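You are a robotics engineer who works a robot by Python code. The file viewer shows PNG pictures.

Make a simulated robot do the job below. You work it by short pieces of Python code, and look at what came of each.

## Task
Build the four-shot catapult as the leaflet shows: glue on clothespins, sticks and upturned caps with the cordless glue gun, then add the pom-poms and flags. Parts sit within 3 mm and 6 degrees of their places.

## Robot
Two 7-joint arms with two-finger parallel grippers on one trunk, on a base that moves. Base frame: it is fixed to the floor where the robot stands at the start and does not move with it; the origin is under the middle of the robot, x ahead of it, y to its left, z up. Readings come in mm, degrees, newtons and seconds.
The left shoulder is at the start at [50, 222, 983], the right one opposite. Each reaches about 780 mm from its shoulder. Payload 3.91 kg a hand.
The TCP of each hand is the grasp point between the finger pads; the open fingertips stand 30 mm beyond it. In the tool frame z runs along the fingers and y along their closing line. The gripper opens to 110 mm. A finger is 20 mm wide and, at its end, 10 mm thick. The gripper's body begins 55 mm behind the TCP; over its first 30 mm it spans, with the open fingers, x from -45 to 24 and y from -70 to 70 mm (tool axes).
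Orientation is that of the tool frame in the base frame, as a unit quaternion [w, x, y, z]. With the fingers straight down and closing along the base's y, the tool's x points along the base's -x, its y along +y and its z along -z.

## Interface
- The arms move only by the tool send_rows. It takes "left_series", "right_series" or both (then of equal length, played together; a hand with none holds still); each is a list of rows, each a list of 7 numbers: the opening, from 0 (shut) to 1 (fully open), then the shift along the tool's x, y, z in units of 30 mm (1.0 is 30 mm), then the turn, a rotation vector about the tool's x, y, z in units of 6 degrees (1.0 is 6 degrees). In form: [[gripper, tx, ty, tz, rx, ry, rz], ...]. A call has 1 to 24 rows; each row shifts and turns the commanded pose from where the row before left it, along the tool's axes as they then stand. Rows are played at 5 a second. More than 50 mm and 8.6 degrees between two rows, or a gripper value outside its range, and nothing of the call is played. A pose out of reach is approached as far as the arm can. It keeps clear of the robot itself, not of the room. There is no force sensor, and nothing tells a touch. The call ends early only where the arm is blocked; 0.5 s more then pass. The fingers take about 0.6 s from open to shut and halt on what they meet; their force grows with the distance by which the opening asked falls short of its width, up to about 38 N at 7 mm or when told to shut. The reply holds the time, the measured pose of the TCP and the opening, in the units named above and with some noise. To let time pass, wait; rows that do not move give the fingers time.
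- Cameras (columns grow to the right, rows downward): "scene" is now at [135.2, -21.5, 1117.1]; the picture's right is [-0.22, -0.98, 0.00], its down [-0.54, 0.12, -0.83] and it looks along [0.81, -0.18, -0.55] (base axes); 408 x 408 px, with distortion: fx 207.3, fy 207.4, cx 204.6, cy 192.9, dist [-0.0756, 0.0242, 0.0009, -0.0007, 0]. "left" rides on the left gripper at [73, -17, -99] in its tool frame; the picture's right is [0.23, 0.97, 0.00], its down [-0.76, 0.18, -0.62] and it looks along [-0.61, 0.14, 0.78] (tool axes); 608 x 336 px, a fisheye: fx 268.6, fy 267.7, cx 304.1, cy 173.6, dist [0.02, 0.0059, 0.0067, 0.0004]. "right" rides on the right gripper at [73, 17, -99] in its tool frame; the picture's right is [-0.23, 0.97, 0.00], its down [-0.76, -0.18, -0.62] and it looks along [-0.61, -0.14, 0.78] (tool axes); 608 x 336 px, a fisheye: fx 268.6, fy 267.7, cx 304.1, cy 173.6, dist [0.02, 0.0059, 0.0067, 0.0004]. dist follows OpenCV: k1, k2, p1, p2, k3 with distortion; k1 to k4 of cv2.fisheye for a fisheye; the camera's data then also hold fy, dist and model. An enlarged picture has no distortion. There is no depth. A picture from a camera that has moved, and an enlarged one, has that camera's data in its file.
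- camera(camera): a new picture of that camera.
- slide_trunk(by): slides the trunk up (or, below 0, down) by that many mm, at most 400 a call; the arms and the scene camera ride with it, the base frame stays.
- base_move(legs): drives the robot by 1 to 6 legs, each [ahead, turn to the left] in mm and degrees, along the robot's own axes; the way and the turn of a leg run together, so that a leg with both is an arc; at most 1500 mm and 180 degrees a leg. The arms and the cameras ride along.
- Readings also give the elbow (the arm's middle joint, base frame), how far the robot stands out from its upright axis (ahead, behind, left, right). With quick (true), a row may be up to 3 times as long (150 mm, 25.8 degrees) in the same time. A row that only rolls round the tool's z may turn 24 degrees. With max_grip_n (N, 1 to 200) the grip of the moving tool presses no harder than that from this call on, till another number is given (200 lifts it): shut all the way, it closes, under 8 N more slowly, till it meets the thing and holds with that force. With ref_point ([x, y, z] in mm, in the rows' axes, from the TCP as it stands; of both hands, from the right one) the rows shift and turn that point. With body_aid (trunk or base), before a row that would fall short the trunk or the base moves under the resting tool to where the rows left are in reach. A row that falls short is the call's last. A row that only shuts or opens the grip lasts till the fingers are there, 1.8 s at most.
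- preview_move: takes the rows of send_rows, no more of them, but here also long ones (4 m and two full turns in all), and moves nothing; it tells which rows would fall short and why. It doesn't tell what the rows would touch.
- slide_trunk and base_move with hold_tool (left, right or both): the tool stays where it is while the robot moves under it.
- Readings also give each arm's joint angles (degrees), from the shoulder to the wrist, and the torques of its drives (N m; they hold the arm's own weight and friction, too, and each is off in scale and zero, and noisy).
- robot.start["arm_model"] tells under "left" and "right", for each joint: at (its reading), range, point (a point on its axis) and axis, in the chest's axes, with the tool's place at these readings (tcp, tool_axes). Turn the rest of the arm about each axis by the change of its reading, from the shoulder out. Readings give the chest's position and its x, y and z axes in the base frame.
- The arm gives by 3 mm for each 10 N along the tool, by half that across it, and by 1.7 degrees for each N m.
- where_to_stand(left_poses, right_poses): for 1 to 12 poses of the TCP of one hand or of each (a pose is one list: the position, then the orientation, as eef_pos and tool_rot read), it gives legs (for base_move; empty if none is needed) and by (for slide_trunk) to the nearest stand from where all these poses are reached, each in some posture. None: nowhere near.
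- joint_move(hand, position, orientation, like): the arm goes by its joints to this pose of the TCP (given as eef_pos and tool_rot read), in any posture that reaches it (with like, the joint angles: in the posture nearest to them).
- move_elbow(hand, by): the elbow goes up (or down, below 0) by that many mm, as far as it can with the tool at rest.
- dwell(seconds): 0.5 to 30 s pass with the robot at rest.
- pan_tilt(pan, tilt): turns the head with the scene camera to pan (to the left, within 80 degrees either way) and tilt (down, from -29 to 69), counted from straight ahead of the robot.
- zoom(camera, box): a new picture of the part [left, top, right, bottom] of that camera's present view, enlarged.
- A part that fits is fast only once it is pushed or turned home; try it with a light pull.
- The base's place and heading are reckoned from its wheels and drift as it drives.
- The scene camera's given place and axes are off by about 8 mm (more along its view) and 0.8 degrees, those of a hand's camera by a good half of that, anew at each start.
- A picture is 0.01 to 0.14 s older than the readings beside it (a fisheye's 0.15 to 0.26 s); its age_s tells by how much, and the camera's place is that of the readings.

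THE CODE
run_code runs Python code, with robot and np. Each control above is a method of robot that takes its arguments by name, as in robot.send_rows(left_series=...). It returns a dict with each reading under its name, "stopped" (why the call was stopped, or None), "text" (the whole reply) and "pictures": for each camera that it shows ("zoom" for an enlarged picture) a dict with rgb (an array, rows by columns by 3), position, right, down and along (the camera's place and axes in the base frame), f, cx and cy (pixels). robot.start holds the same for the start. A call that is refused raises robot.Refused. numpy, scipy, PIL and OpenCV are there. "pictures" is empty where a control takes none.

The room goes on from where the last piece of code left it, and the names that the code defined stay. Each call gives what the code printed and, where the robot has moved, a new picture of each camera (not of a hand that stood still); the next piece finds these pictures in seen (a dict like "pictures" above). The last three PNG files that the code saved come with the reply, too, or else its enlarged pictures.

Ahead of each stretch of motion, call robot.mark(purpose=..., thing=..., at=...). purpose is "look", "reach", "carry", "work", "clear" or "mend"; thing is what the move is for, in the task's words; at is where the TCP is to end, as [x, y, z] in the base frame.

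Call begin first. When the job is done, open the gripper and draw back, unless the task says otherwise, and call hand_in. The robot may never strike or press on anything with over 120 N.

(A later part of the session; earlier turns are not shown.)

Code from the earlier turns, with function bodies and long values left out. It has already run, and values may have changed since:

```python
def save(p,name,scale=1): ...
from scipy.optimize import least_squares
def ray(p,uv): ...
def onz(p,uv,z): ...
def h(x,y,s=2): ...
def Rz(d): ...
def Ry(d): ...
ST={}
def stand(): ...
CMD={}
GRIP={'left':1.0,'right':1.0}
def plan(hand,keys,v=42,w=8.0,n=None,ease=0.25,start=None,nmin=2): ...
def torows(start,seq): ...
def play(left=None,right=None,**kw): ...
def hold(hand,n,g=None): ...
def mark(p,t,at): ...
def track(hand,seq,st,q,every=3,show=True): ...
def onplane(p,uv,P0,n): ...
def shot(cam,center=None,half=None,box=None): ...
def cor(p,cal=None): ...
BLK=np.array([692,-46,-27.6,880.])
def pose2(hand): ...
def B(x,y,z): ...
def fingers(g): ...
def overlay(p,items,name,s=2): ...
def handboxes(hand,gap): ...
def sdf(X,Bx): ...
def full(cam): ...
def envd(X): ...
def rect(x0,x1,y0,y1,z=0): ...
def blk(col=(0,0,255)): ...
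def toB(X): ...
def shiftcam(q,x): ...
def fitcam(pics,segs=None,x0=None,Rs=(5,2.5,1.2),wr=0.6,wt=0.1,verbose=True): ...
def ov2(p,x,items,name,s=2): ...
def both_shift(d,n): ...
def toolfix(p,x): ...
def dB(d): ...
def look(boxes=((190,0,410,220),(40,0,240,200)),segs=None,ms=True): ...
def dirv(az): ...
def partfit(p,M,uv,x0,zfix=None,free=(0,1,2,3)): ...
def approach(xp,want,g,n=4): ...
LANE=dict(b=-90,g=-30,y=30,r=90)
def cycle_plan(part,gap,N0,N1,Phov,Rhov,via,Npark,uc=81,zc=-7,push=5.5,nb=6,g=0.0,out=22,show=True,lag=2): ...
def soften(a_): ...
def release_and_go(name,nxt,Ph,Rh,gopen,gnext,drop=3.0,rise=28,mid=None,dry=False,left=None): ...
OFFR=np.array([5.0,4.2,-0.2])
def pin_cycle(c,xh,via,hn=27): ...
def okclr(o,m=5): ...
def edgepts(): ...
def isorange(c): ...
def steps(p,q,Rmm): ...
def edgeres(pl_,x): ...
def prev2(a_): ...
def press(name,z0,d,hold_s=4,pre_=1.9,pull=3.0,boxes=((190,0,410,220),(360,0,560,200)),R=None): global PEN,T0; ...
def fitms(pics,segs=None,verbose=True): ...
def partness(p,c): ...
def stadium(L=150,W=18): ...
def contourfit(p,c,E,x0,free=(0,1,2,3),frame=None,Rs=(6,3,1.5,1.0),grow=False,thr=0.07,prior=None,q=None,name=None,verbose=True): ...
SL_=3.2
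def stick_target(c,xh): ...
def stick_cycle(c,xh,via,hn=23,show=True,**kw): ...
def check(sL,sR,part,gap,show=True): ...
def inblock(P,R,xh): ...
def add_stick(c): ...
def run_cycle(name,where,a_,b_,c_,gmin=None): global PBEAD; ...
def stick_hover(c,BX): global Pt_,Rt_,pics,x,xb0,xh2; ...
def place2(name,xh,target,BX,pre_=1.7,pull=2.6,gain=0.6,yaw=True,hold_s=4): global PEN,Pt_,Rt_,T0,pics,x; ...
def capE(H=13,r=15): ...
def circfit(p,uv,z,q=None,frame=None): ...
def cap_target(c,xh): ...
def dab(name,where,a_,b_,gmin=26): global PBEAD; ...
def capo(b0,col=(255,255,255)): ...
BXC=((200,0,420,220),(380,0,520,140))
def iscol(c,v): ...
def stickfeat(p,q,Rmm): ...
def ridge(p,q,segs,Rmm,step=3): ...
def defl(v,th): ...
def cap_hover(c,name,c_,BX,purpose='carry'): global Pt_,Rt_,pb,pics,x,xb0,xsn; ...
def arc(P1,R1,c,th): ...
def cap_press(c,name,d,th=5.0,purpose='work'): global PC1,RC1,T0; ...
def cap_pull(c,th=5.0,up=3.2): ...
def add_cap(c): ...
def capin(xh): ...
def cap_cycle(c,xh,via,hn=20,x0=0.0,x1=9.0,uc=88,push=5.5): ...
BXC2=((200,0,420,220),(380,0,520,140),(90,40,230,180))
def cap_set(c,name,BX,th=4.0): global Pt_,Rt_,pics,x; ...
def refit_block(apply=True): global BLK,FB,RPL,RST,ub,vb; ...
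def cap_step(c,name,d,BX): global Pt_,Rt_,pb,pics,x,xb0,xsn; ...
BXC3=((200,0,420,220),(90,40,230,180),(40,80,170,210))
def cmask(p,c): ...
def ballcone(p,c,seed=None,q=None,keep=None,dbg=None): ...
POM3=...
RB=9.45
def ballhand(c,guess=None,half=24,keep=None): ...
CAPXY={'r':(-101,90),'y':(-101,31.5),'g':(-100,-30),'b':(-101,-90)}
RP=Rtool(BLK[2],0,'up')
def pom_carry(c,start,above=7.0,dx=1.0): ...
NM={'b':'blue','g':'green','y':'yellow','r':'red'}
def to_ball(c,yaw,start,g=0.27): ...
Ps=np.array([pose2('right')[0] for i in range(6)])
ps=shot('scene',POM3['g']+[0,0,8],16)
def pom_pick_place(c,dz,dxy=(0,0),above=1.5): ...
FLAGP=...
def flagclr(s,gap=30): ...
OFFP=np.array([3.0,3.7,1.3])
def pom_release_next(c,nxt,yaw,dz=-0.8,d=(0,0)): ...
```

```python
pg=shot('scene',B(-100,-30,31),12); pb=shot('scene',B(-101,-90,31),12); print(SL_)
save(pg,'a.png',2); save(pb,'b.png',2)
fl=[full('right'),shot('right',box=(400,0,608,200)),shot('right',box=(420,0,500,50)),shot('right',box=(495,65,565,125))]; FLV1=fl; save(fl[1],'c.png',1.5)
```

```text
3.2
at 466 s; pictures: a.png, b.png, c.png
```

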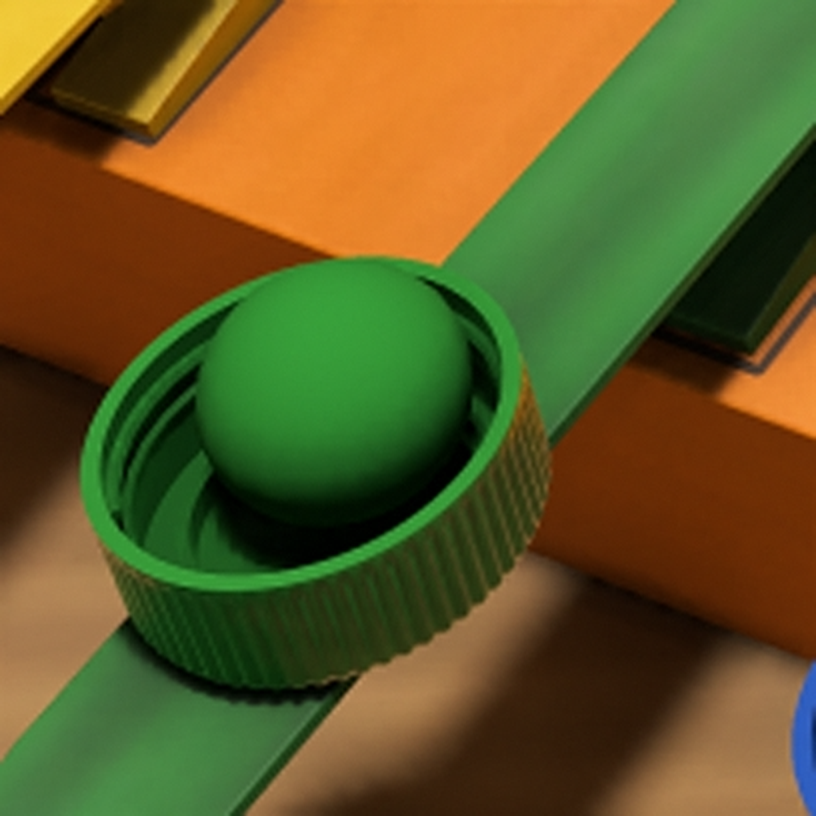

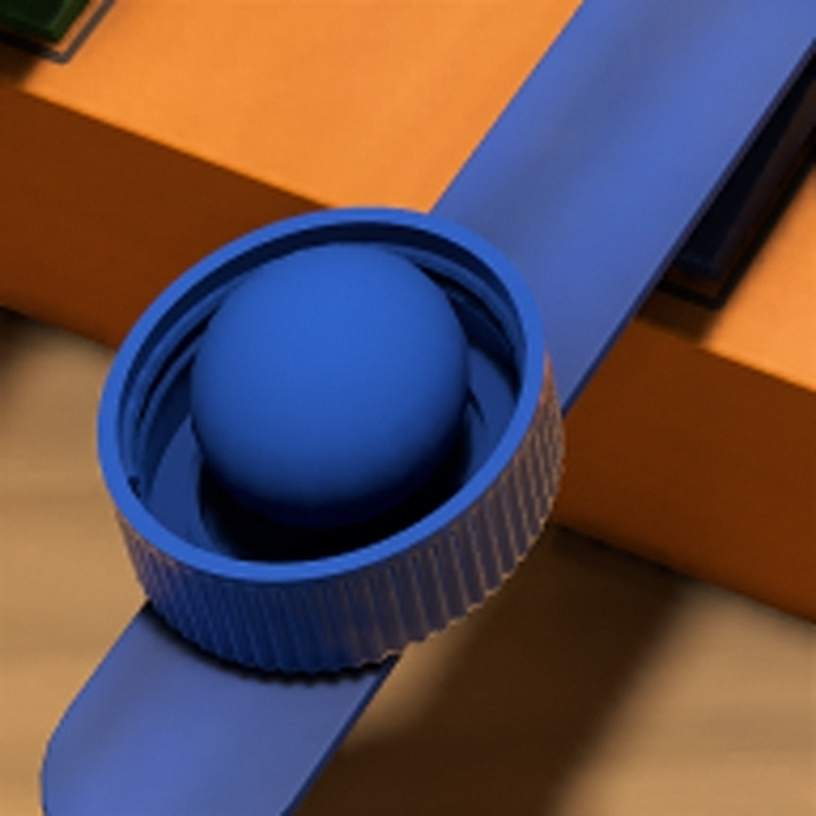

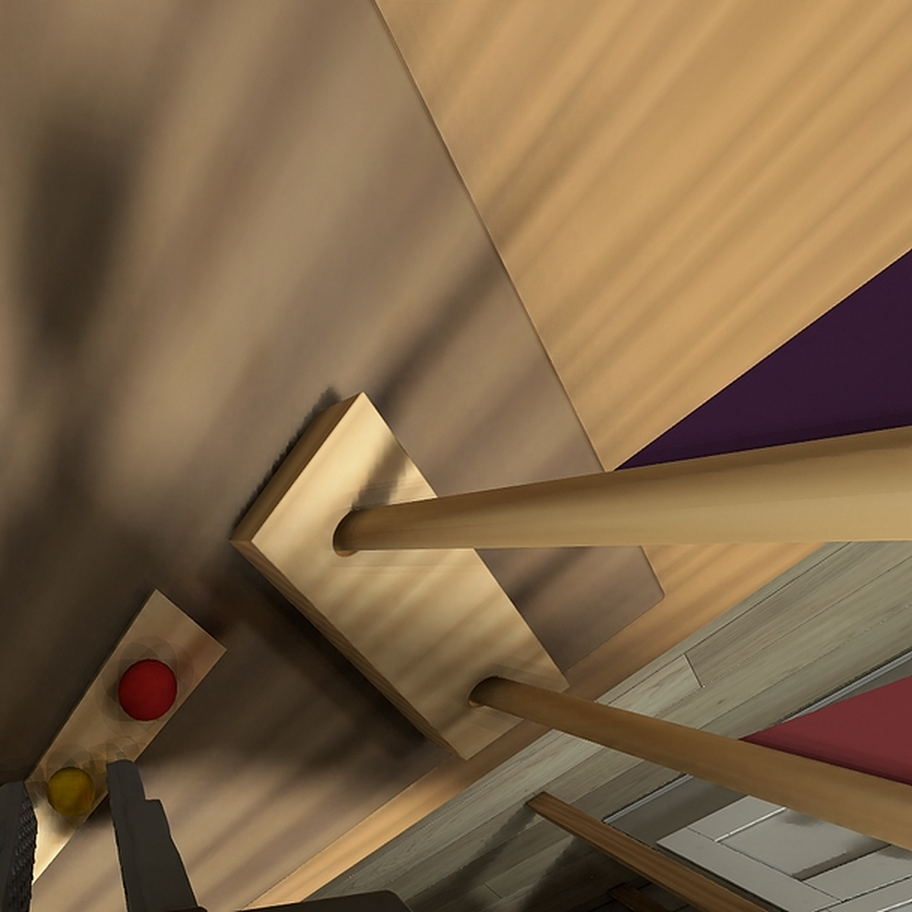

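```python
for p,rim,bl in ((pg,(301,424),(334.5,393)),(pb,(322,395),(329.5,384.5))):
    q=cor(p); zc=BLK[3]+33
    r_=toB(onz(q,h(*rim),zc))
    print('rim',r_,[np.round(toB(onz(q,h(*bl),zc+dz))-r_,1) for dz in (-1.5,-0.5,0.5)])
```

```text
rim [-98.98 -29.22  33.  ] [array([ 3.7,  0.5, -1.5]), array([ 3.3, -0.2, -0.5]), array([ 2.8, -0.9,  0.5])]
rim [-99.14 -90.64  33.  ] [array([ 1.6,  0.8, -1.5]), array([ 1.1,  0.3, -0.5]), array([ 0.7, -0.3,  0.5])]
at 466 s; pictures: none, as the robot has not moved
```

```python
CAPXY['y']=(-104.0,32.0); CAPXY['r']=(-103.6,91.0)   # pom_pick_place adds 1.7
pom_pick_place('y',-1.2,dxy=(0,-0.4),above=1.2)
```

```text
[ 28.  47.  68.  84.  92.  95.  97.  99. 101.  80.  63.  50.  47.  45.  30.  20.  11.   3.   0.] 16.91593995703465
every row is in reach
right t 466.5 at [ 662.5 -554.4  889. ] err [-3.42 -3.72  2.2 ] rot err [-0.1  0.3 -0. ] gap 18.0 q [109.7, 120.5, -113.6, 106.3, -101.3, 87.0, 65.7] elb [390.2, -637.5, 1101.4]
y ball world [ 664.27 -555.25  859.96] in hand [  1.54  -0.39 -28.05] mad 0.87
right t 470.6 at [612.7  26.4 943.5] err [-2.99 -2.85 -1.17] rot err [-0.1  0.1 -0.2] gap 18.0 q [98.6, 18.5, -105.1, 85.9, -80.7, 78.4, 125.3] elb [626.7, -257.2, 1188.5]
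fit 153 [-5.45  3.29  0.75 -0.83 -1.   -0.56]
TCP in block [-103.48   32.45   64.61] rot [-0.1  -0.25 -0.31] cmd [-97.3  36.2  64.8]
ball in block [-101.82   32.     36.56   -0.31   -0.25   -0.1 ]
at 471 s; pictures: scene, right, a.png, b.png, c.png
```

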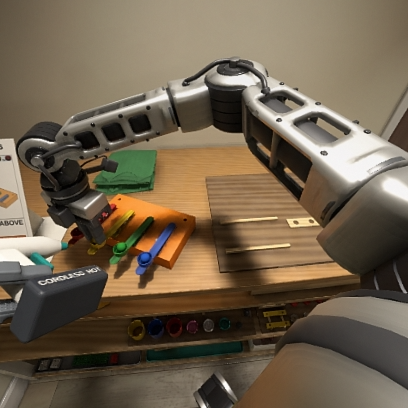

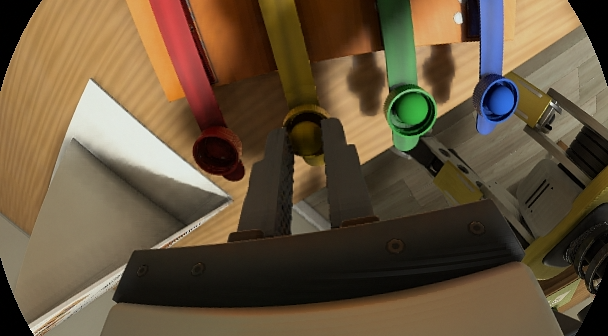

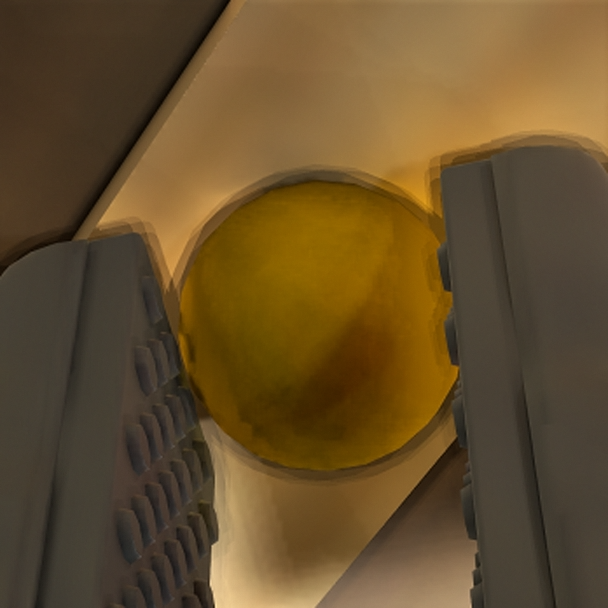

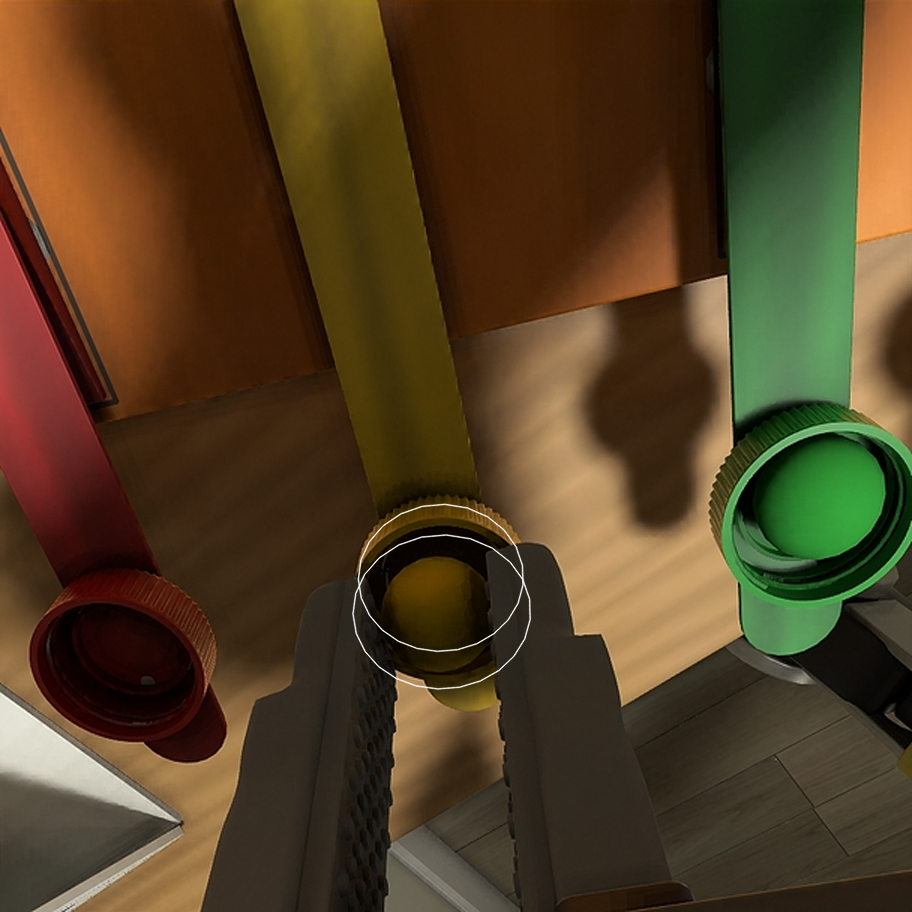

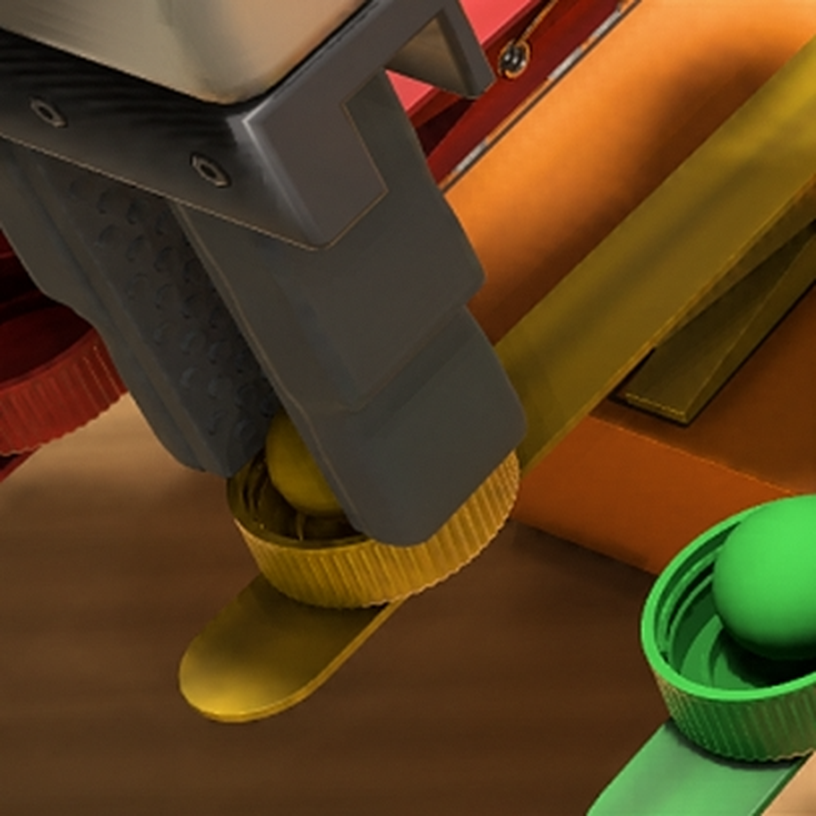

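```python
pgh=shot('right',box=(375,70,445,140)); save(pgh,'a.png',1.5); xg=fitms([shot('right',box=b) for b in BXC2])
```

```text
fit 148 [-5.47  3.3   0.74 -0.84 -1.01 -0.54]
at 471 s; pictures: a.png
```

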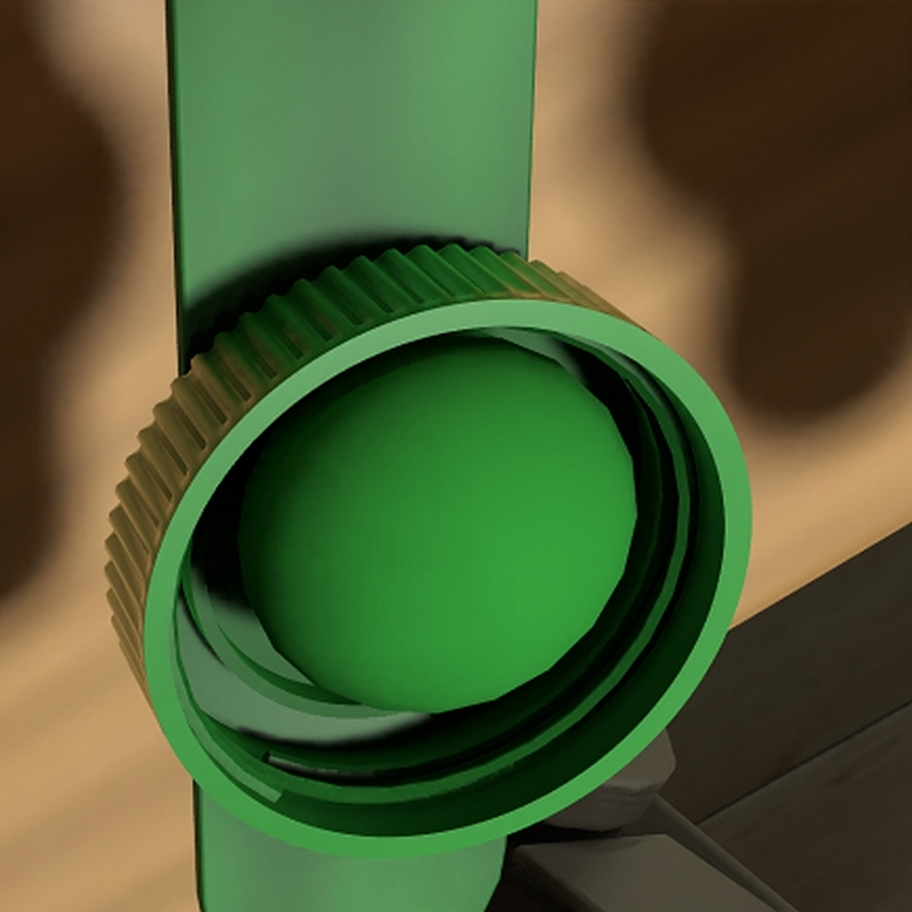

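```python
def conepts(q,uv,s):
    V=ray(q,np.array([h(*u,s) for u in uv])); V/=np.linalg.norm(V,axis=1)[:,None]; n=np.linalg.lstsq(V,np.ones(len(V)),rcond=None)[0]; return n/np.linalg.norm(n),np.arccos(1/np.linalg.norm(n))
qh=shiftcam(cor(pgh),xg)
a,al=conepts(qh,[(237,545),(255,470),(330,385),(450,338),(560,365),(615,420),(636,500),(615,590),(540,675),(440,712),(330,695),(260,625)],1.5)
rimuv=[(145,640),(175,510),(260,400),(380,325),(505,298),(640,325),(725,410),(752,520),(720,650),(620,770),(500,842),(380,860),(250,830),(170,750)]
nrm=Rz(BLK[2])@Ry(SL_)@[0,0,1.]; C0=B(-100,-30,33)
X=np.array([toB(onplane(qh,h(*u,1.5),C0,nrm)) for u in rimuv]); so=least_squares(lambda v:np.linalg.norm(X[:,:2]-v[:2],axis=1)-v[2],[-100,-30,15]); print('rim',so.x,np.abs(so.fun).max())
o=qh['position']
print('size',toB(o+a*RB/np.sin(al)))
for dz in (-1.5,-.5,.5): Xb=toB(o+a*(BLK[3]+33+dz-o[2])/a[2]); print(dz,Xb[:2]-so.x[:2])
```

```text
rim [-100.62  -30.18   15.5 ] 0.2268214921361409
size [-97.1  -29.82  32.09]
-1.5 [3.21 0.16]
-0.5 [3.74 0.51]
0.5 [4.27 0.86]
at 471 s; pictures: none, as the robot has not moved
```

```python
P0,R0c=CMD['right']; Pl=P0+dB([0,-0.9,-0.8]); rel=[(Pl,R0c,0.145),(Pl,R0c,0.2),(Pl,R0c,0.24),(Pl,R0c,0.24)]
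Gg=B(-98.2+5.2,-30+4.6,64.1+0.5)
hop=plan('right',[(Pl+[0,0,15],R0c,.24),(Pl+(Gg-Pl)*.5+[0,0,21],R0c,.24),(Gg+[0,0,15],R0c,.24),(Gg+[0,0,3],R0c,.24),(Gg,R0c,.24)],start=rel[-1],v=18)
print([np.round(toB(x[0])-OFFR).tolist() for x in hop]); o=check(hold('left',1),hop,None,27,show=False); print(np.round(o[:,1]),o[:,3:].min())
mark('clear','yellow pom-pom',Pl-dB(OFFR)); play(right=rel)
mark('mend','green pom-pom',Gg-dB(OFFR)); play(right=hop)
pics,x,P,R=look(BXC2); pz=shot('right',box=(270,95,345,170)); save(pz,'a.png',1.5)
save(shot('scene',B(-101,-30,36),16),'b.png',2); pyh=shot('right',box=(180,120,250,190)); save(pyh,'c.png',1.5)
```

```text
[[-102.0, 31.0, 70.0], [-102.0, 31.0, 79.0], [-101.0, 19.0, 84.0], [-100.0, -0.0, 85.0], [-99.0, -20.0, 84.0], [-98.0, -30.0, 79.0], [-98.0, -30.0, 67.0], [-98.0, -30.0, 65.0]]
[ 6. 15. 19. 21. 19. 14.  3.  0.] 19.087574697624525
right t 471.7 at [613.2  25.8 942.7] err [-2.07 -2.65 -1.17] rot err [0.  0.1 0.2] gap 27.0 q [98.5, 18.7, -105.2, 86.1, -80.8, 78.3, 125.0] elb [632.2, -257.0, 1189.2]
right t 473.7 at [588.8 -31.2 943. ] err [-2.44 -3.75 -1.47] rot err [0.  0.  0.2] gap 27.0 q [101.0, 28.3, -107.2, 103.0, -83.0, 76.4, 132.0] elb [641.9, -306.0, 1196.0]
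fit 151 [-7.7   1.49 -0.21 -0.62 -1.66 -0.58]
TCP in block [-98.39 -29.79  63.22] rot [ 0.06 -0.46  0.1 ] cmd [-93.  -25.4  64.6]
at 474 s; pictures: scene, right, a.png, b.png, c.png
```

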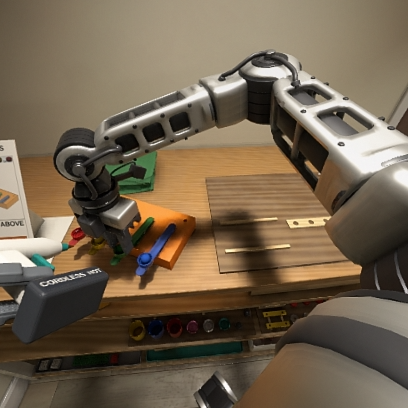

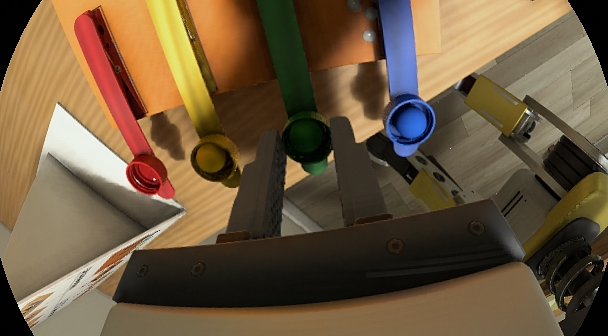

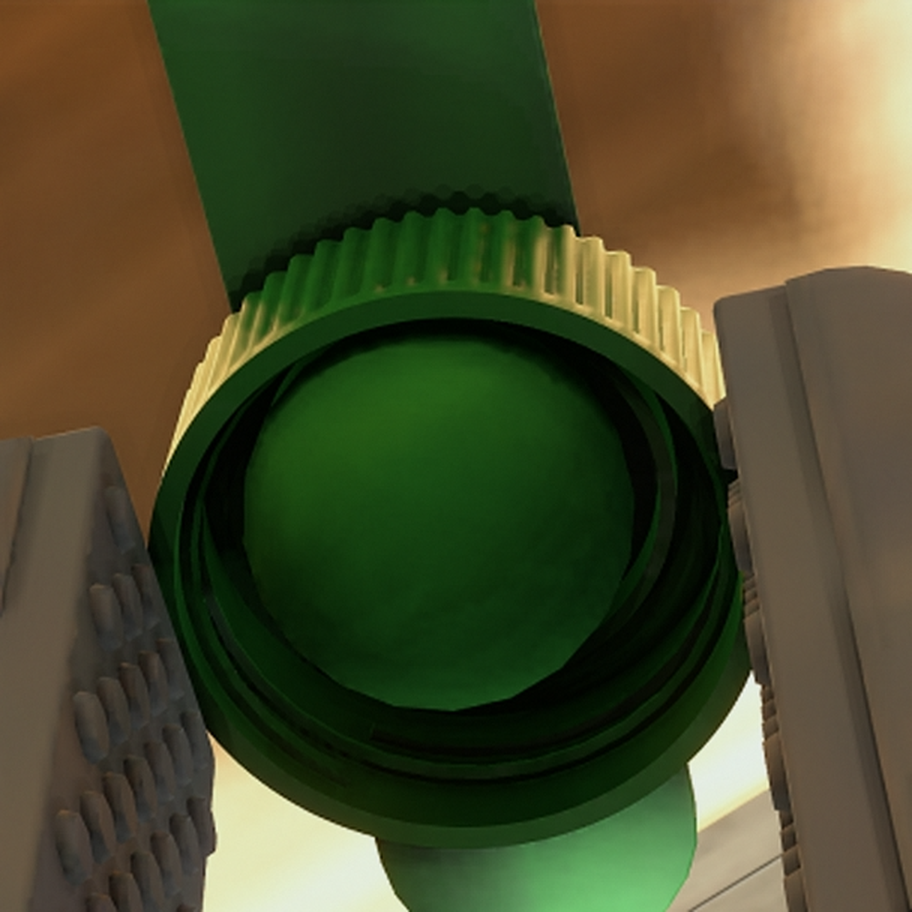

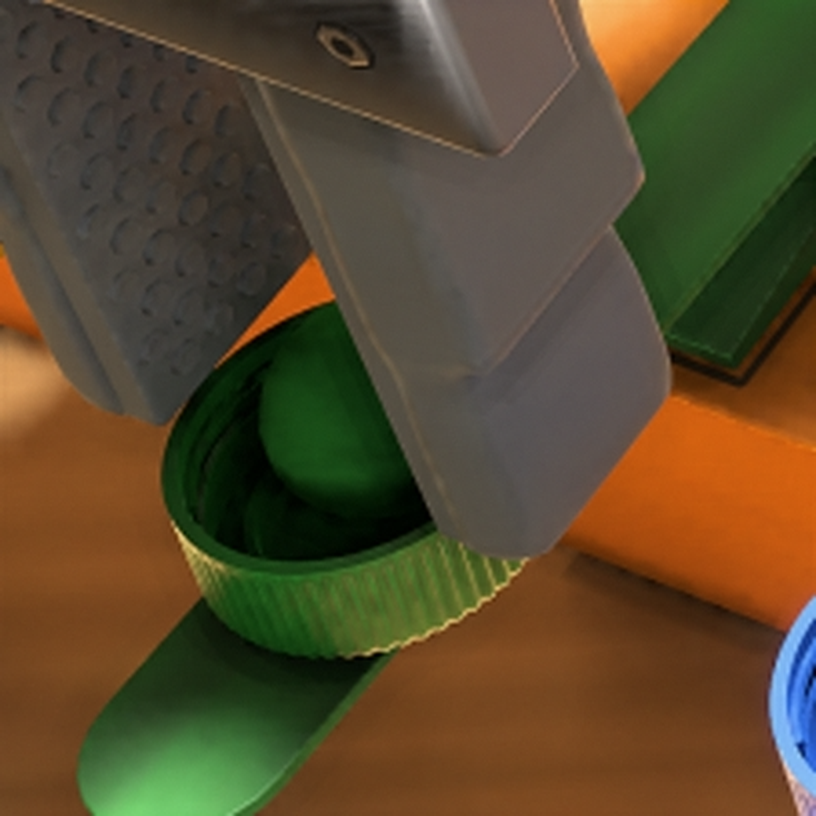

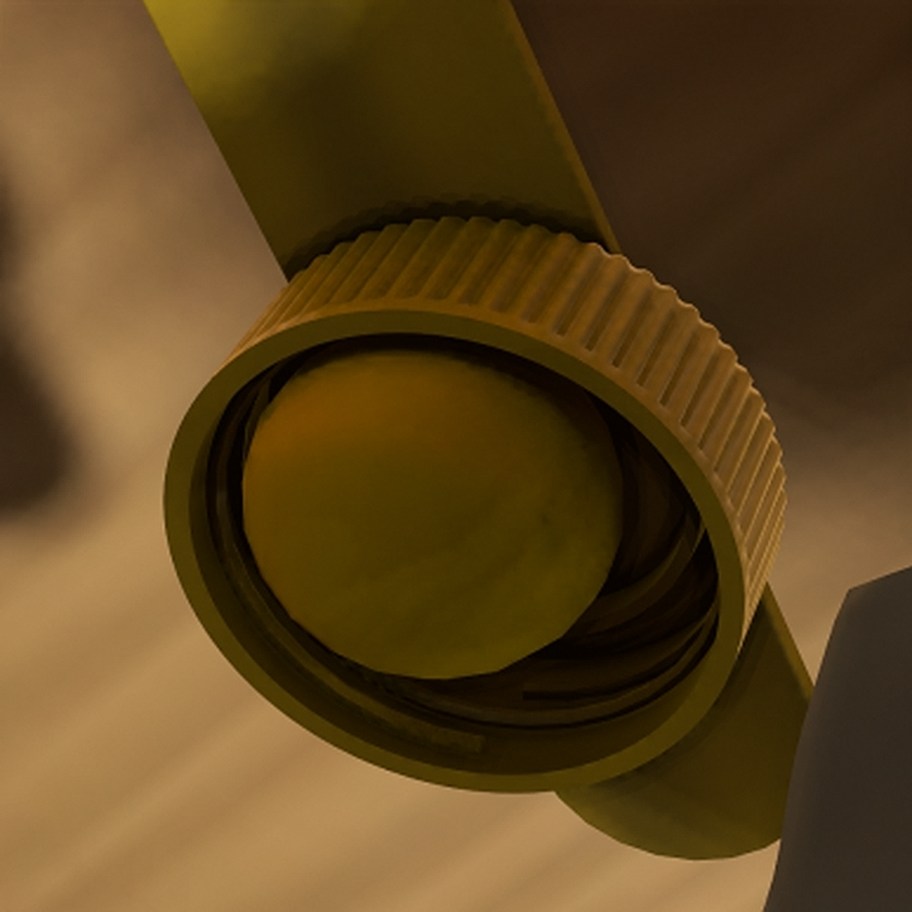

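```python
P0,R0c=CMD['right']; P1=P0+dB([-4.0,0,0.2])
mark('mend','green pom-pom',P1-dB(OFFR))
play(right=[(P0,R0c,0.15)]); print(ST['right_finger_gap']); save(shot('right',box=(270,95,345,170)),'a.png',1)
play(right=plan('right',[(P1,R0c,0.15)],n=2)); save(shot('right',box=(270,95,345,170)),'b.png',1)
play(right=[(P1,R0c,0.19),(P1,R0c,0.23),(P1,R0c,0.23)]); pz=shot('right',box=(270,95,345,170)); save(pz,'c.png',1)
```

```text
right t 475.3 at [588.4 -30.9 943. ] err [-2.84 -3.45 -1.47] rot err [0.  0.1 0.1] gap 17.4 q [101.0, 28.2, -107.1, 103.0, -82.9, 76.4, 132.1] elb [643.4, -306.2, 1201.4]
17.4
right t 476.4 at [585.1 -29.  943.9] err [-2.59 -3.38 -0.77] rot err [-0.1  0.   0.2] gap 17.5 q [101.0, 27.8, -107.0, 103.2, -82.9, 76.4, 132.7] elb [641.9, -303.2, 1196.8]
right t 477.1 at [585.2 -28.9 943.9] err [-2.49 -3.28 -0.77] rot err [-0.1  0.   0.2] gap 25.8 q [101.0, 27.7, -107.0, 103.1, -82.9, 76.4, 132.7] elb [641.9, -303.2, 1196.8]
at 477 s; pictures: scene, right, a.png, b.png, c.png
```

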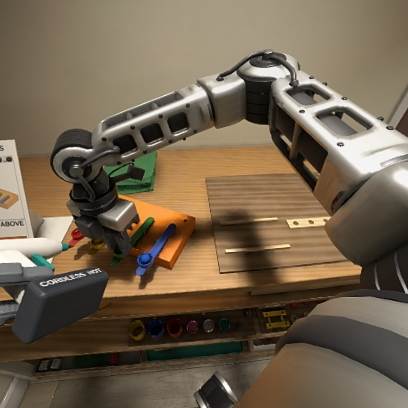

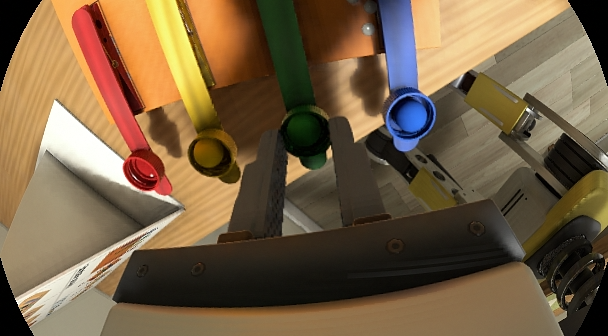

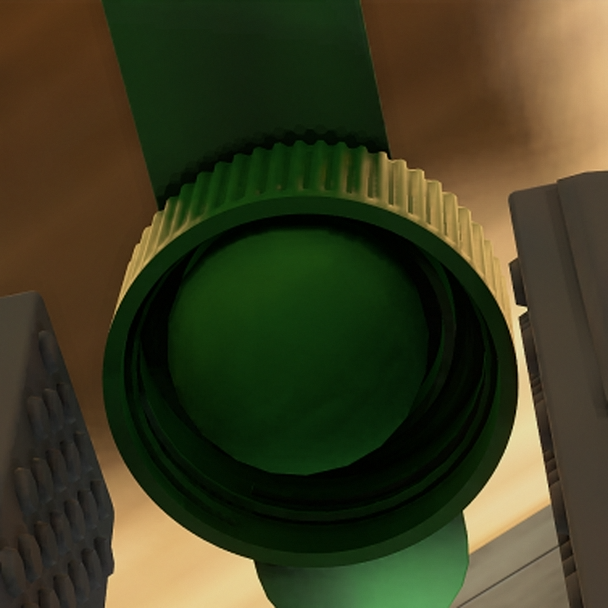

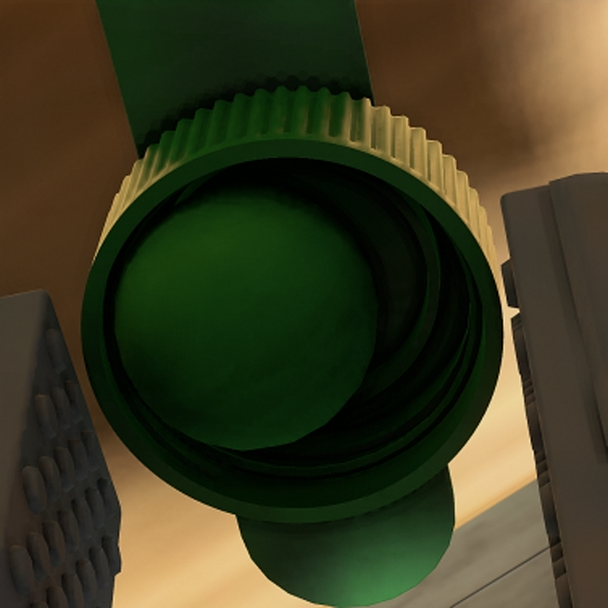

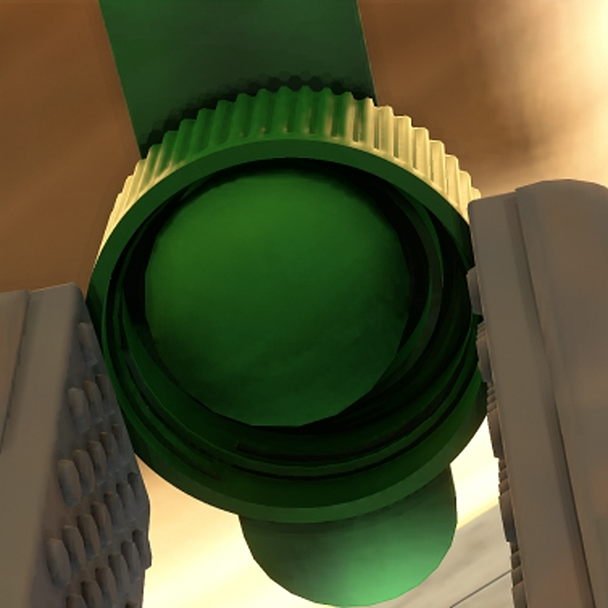

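```python
pbh=shot('right',box=(375,80,445,150)); save(pbh,'a.png',1.5); xg=fitms([shot('right',box=b) for b in BXC2])
pb=shot('scene',B(-101,-90,31),14); save(pb,'b.png',2)
prh=shot('right',box=(112,140,182,210)); save(prh,'c.png',1.5)
```

```text
fit 158 [-5.24 -0.18 -0.91 -0.46 -0.94 -0.34]
at 477 s; pictures: a.png, b.png, c.png
```

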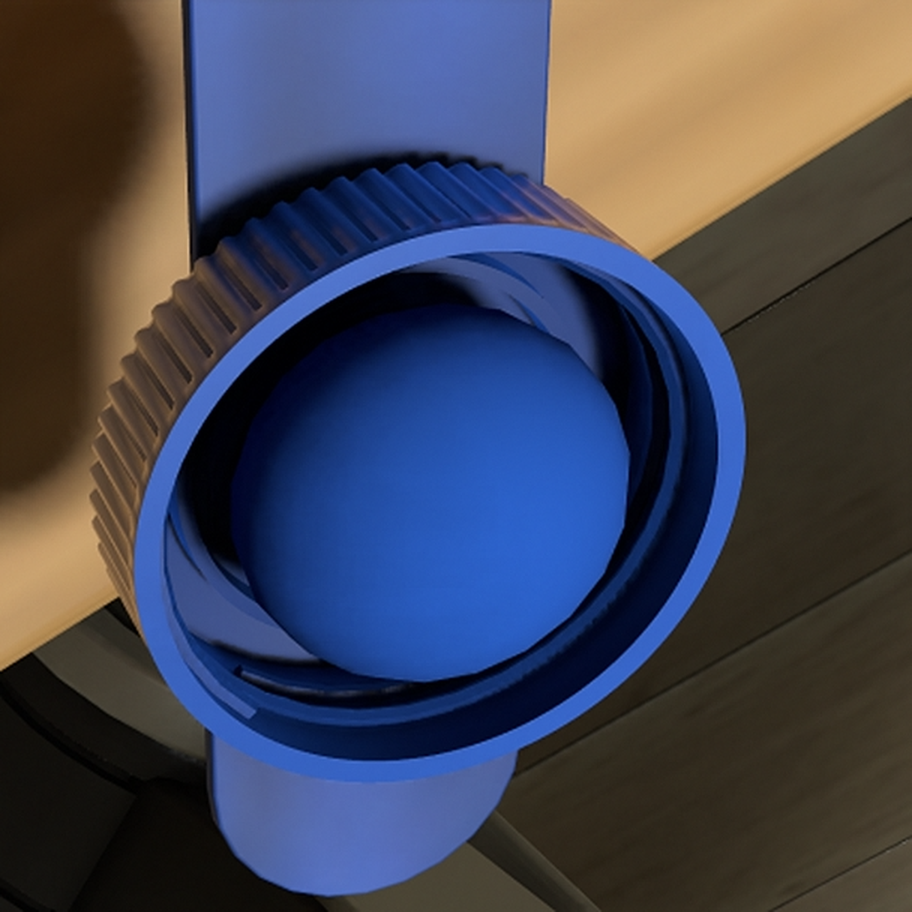

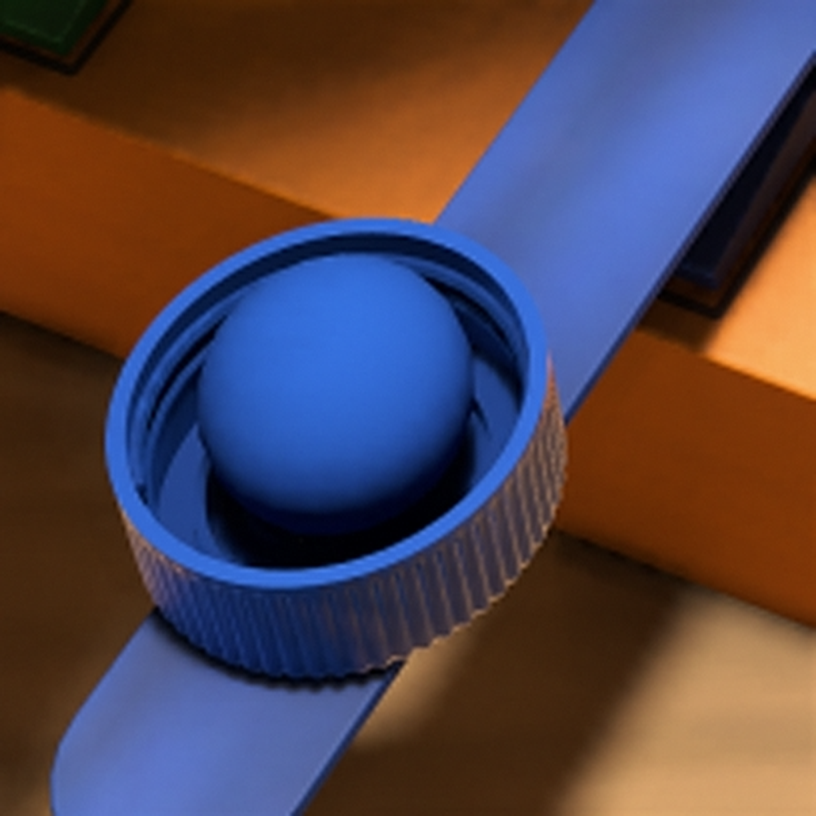

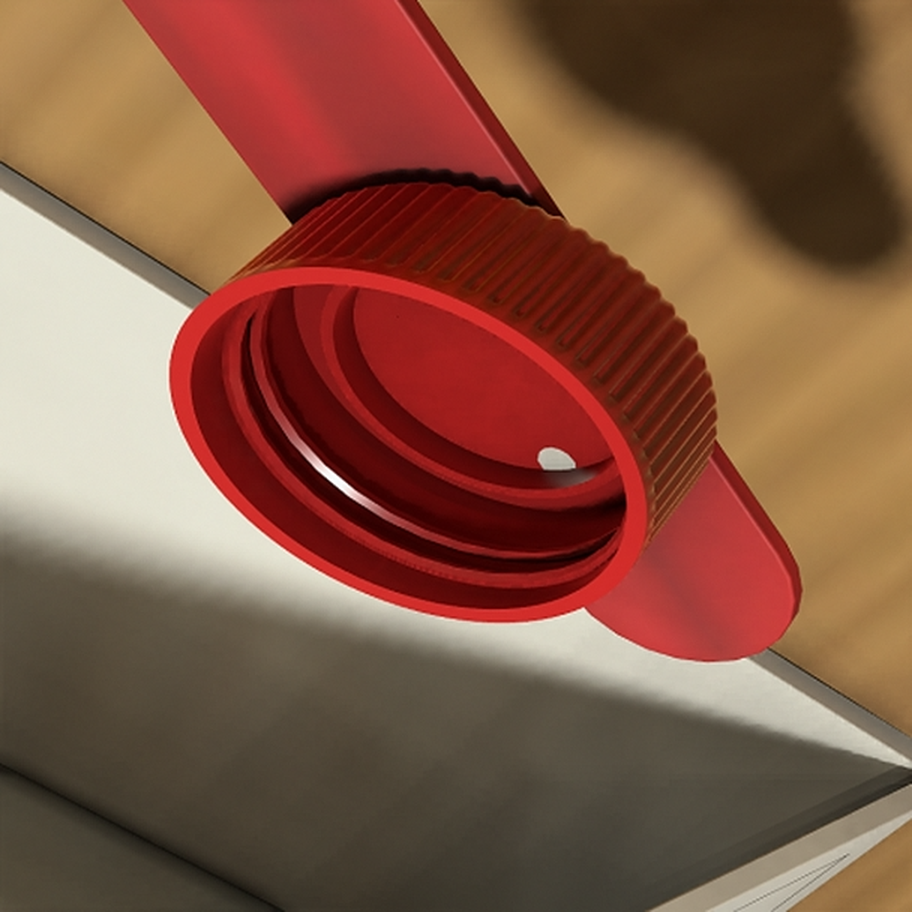

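```python
OFFP=np.array([3.0,3.5,0.2])
st_=(CMD['right'][0],CMD['right'][1],GRIP['right'])
for yaw in (-60,-70,-80):
    sg,G=to_ball('r',yaw,st_); fc=flagclr(sg); q,w=track('right',sg,stand(),ST['right_joint angles'],show=False); print(yaw,len(sg),np.round(fc[-6:]),np.round(q),round(w,1))
ps=shot('scene',[612,-670,915],50); save(ps,'a.png',2); FLS=ps
```

```text
-60 19 [129.  98.  66.  34.  17.  17.] [  82.  119. -101.  100.  -89.   72.   74.] 0.0
-70 19 [125. 102.  67.  40.  24.  24.] [  82.  119. -101.  100.  -89.   72.   84.] 0.0
-80 19 [124. 101.  72.  42.  29.  22.] [  82.  119. -101.  100.  -89.   72.   94.] 0.0
at 477 s; pictures: a.png
```

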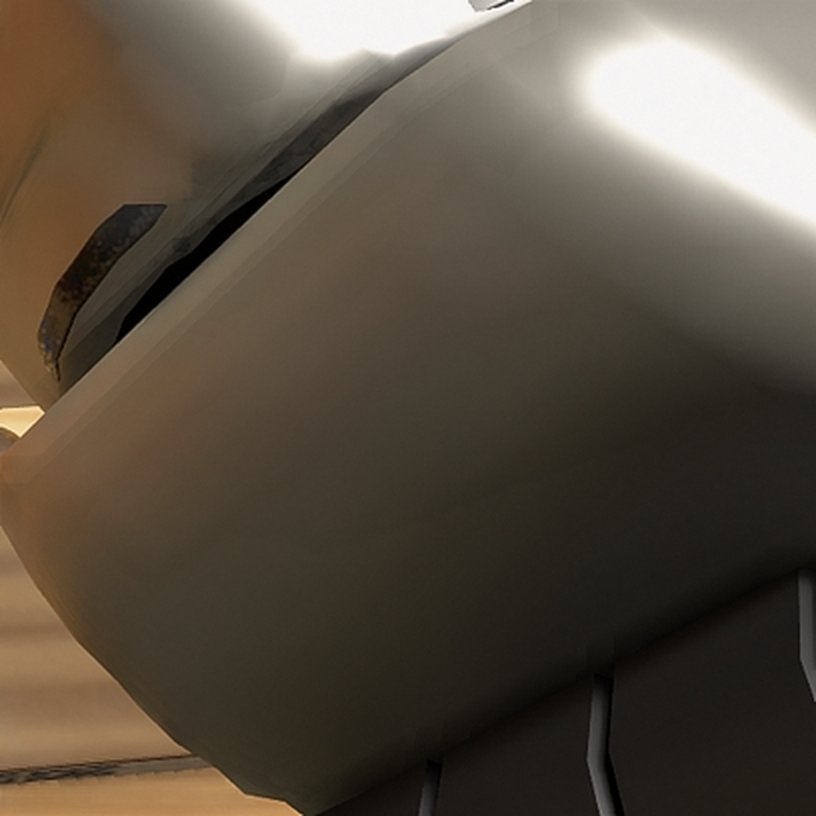

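```python
q=cor(FLV1[1])
for z in (864,868,872): print(z,onz(q,h(352,533,1.5),z),onz(q,h(488,692,1.5),z),'corners',[np.round(onz(q,h(*u,1.5),z)[:2]).tolist() for u in ((362,392),(249,541),(467,760),(568,686))])
print('foot',onz(q,h(231,541,1.5),850))
sg,G=to_ball('r',-72,st_); fc=flagclr(sg); o=check(hold('left',1),sg,None,30,show=False); print(np.round(o[:,1]),o[:,3:].min(),np.round(fc))
t=robot.preview_move(right_series=torows(CMD['right'],sg))['text']; print(t)
pp=onz(q,h(352,533,1.5),868)
if 'every row' in t and abs(pp[1]+660)<5 and abs(pp[0]-647)<6:
    mark('reach','red pom-pom',G-OFFP); play(right=sg)
    xb,ph=ballhand('r'); save(ph,'a.png'); save(shot('scene',B(-101,-30,30),50),'b.png',2); FLS=shot('scene',[612,-670,915],50); save(FLS,'c.png',2)
```

```text
864 [ 647.81 -657.59  864.  ] [ 576.85 -657.25  864.  ] corners [[668.0, -673.0], [668.0, -643.0], [558.0, -642.0], [558.0, -671.0]]
868 [ 649.74 -656.37  868.  ] [ 581.05 -656.05  868.  ] corners [[669.0, -671.0], [669.0, -642.0], [563.0, -642.0], [563.0, -670.0]]
872 [ 651.67 -655.15  872.  ] [ 585.25 -654.84  872.  ] corners [[670.0, -669.0], [671.0, -641.0], [567.0, -641.0], [568.0, -668.0]]
foot [ 667.89 -642.62  850.  ]
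[ 13.  26.  36.  49.  58.  71.  88. 106. 111. 110. 108. 105. 103.  99.  90.  73.  51.  26.  15.] 25.84046789430502 [556. 552. 520. 475. 434. 395. 356. 318. 280. 244. 210. 177. 149. 125. 101.  68.  40.  26.  23.]
every row is in reach
right t 481.4 at [ 663.3 -599.5  887.3] err [-2.6 -4.   0.4] rot err [-0.1 -0.1 -0.2] gap 29.8 q [109.0, 122.6, -111.7, 99.3, -100.9, 86.1, 83.6] elb [377.4, -636.8, 1097.1]
r ball world [ 663.6  -600.1   860.68] in hand [  0.01  -1.2  -26.84] mad 0.47
at 481 s; pictures: scene, right, a.png, b.png, c.png
```

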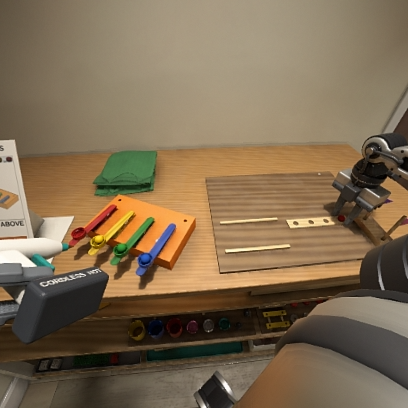

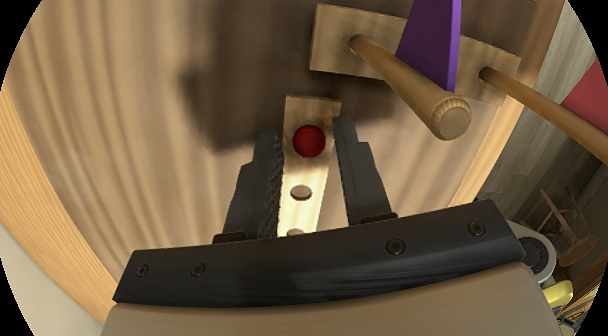

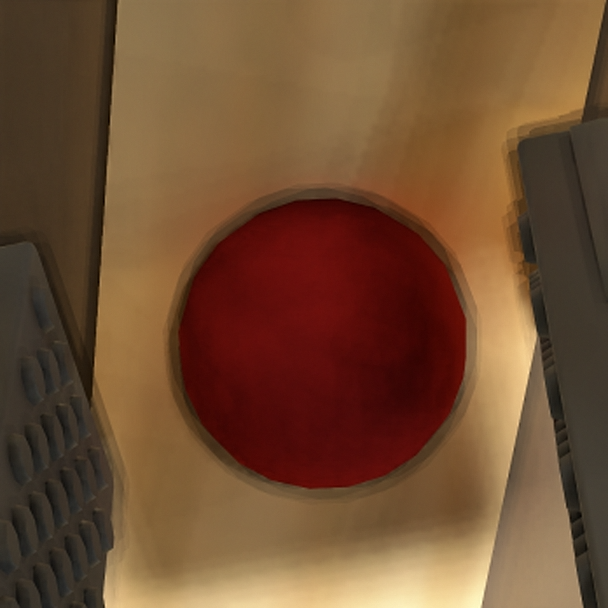

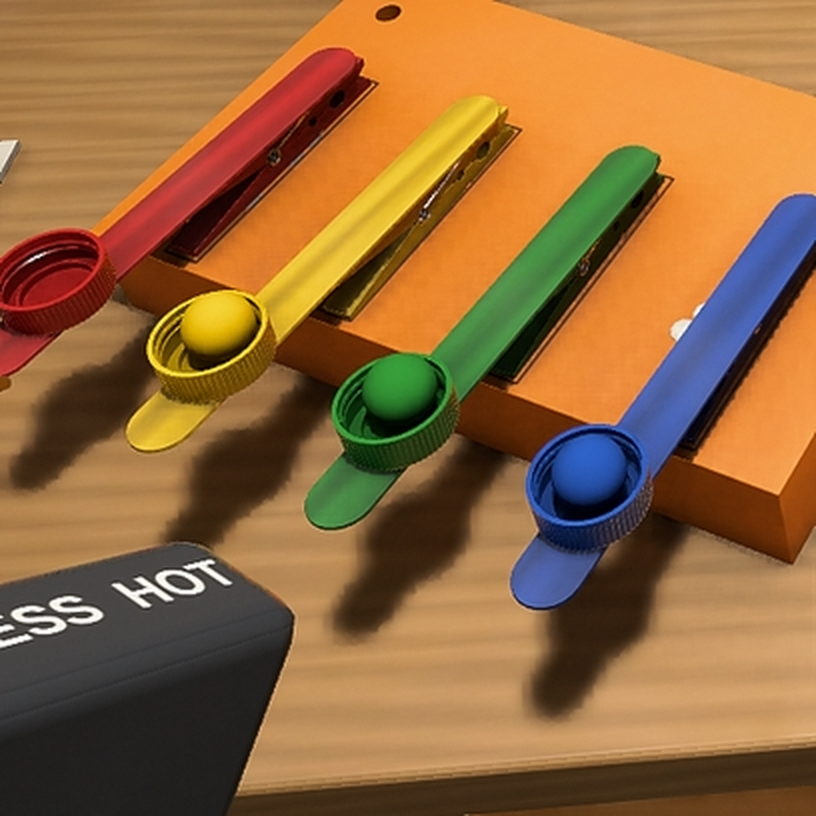

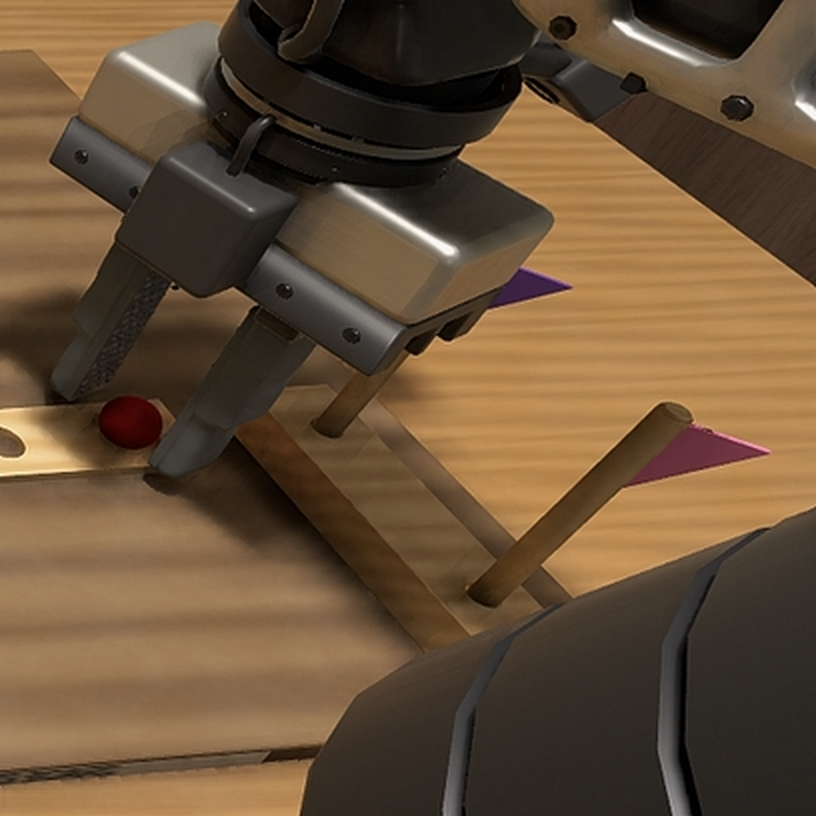

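```python
FLV2=[full('right'),shot('right',box=(300,0,500,200)),shot('right',box=(440,20,608,188))]
save(FLV2[1],'a.png',1.5); save(FLV2[2],'b.png',1.5); FLS2=shot('scene',[578,-672,915],30); save(FLS2,'c.png',2)
```

```text
at 481 s; pictures: a.png, b.png, c.png
```

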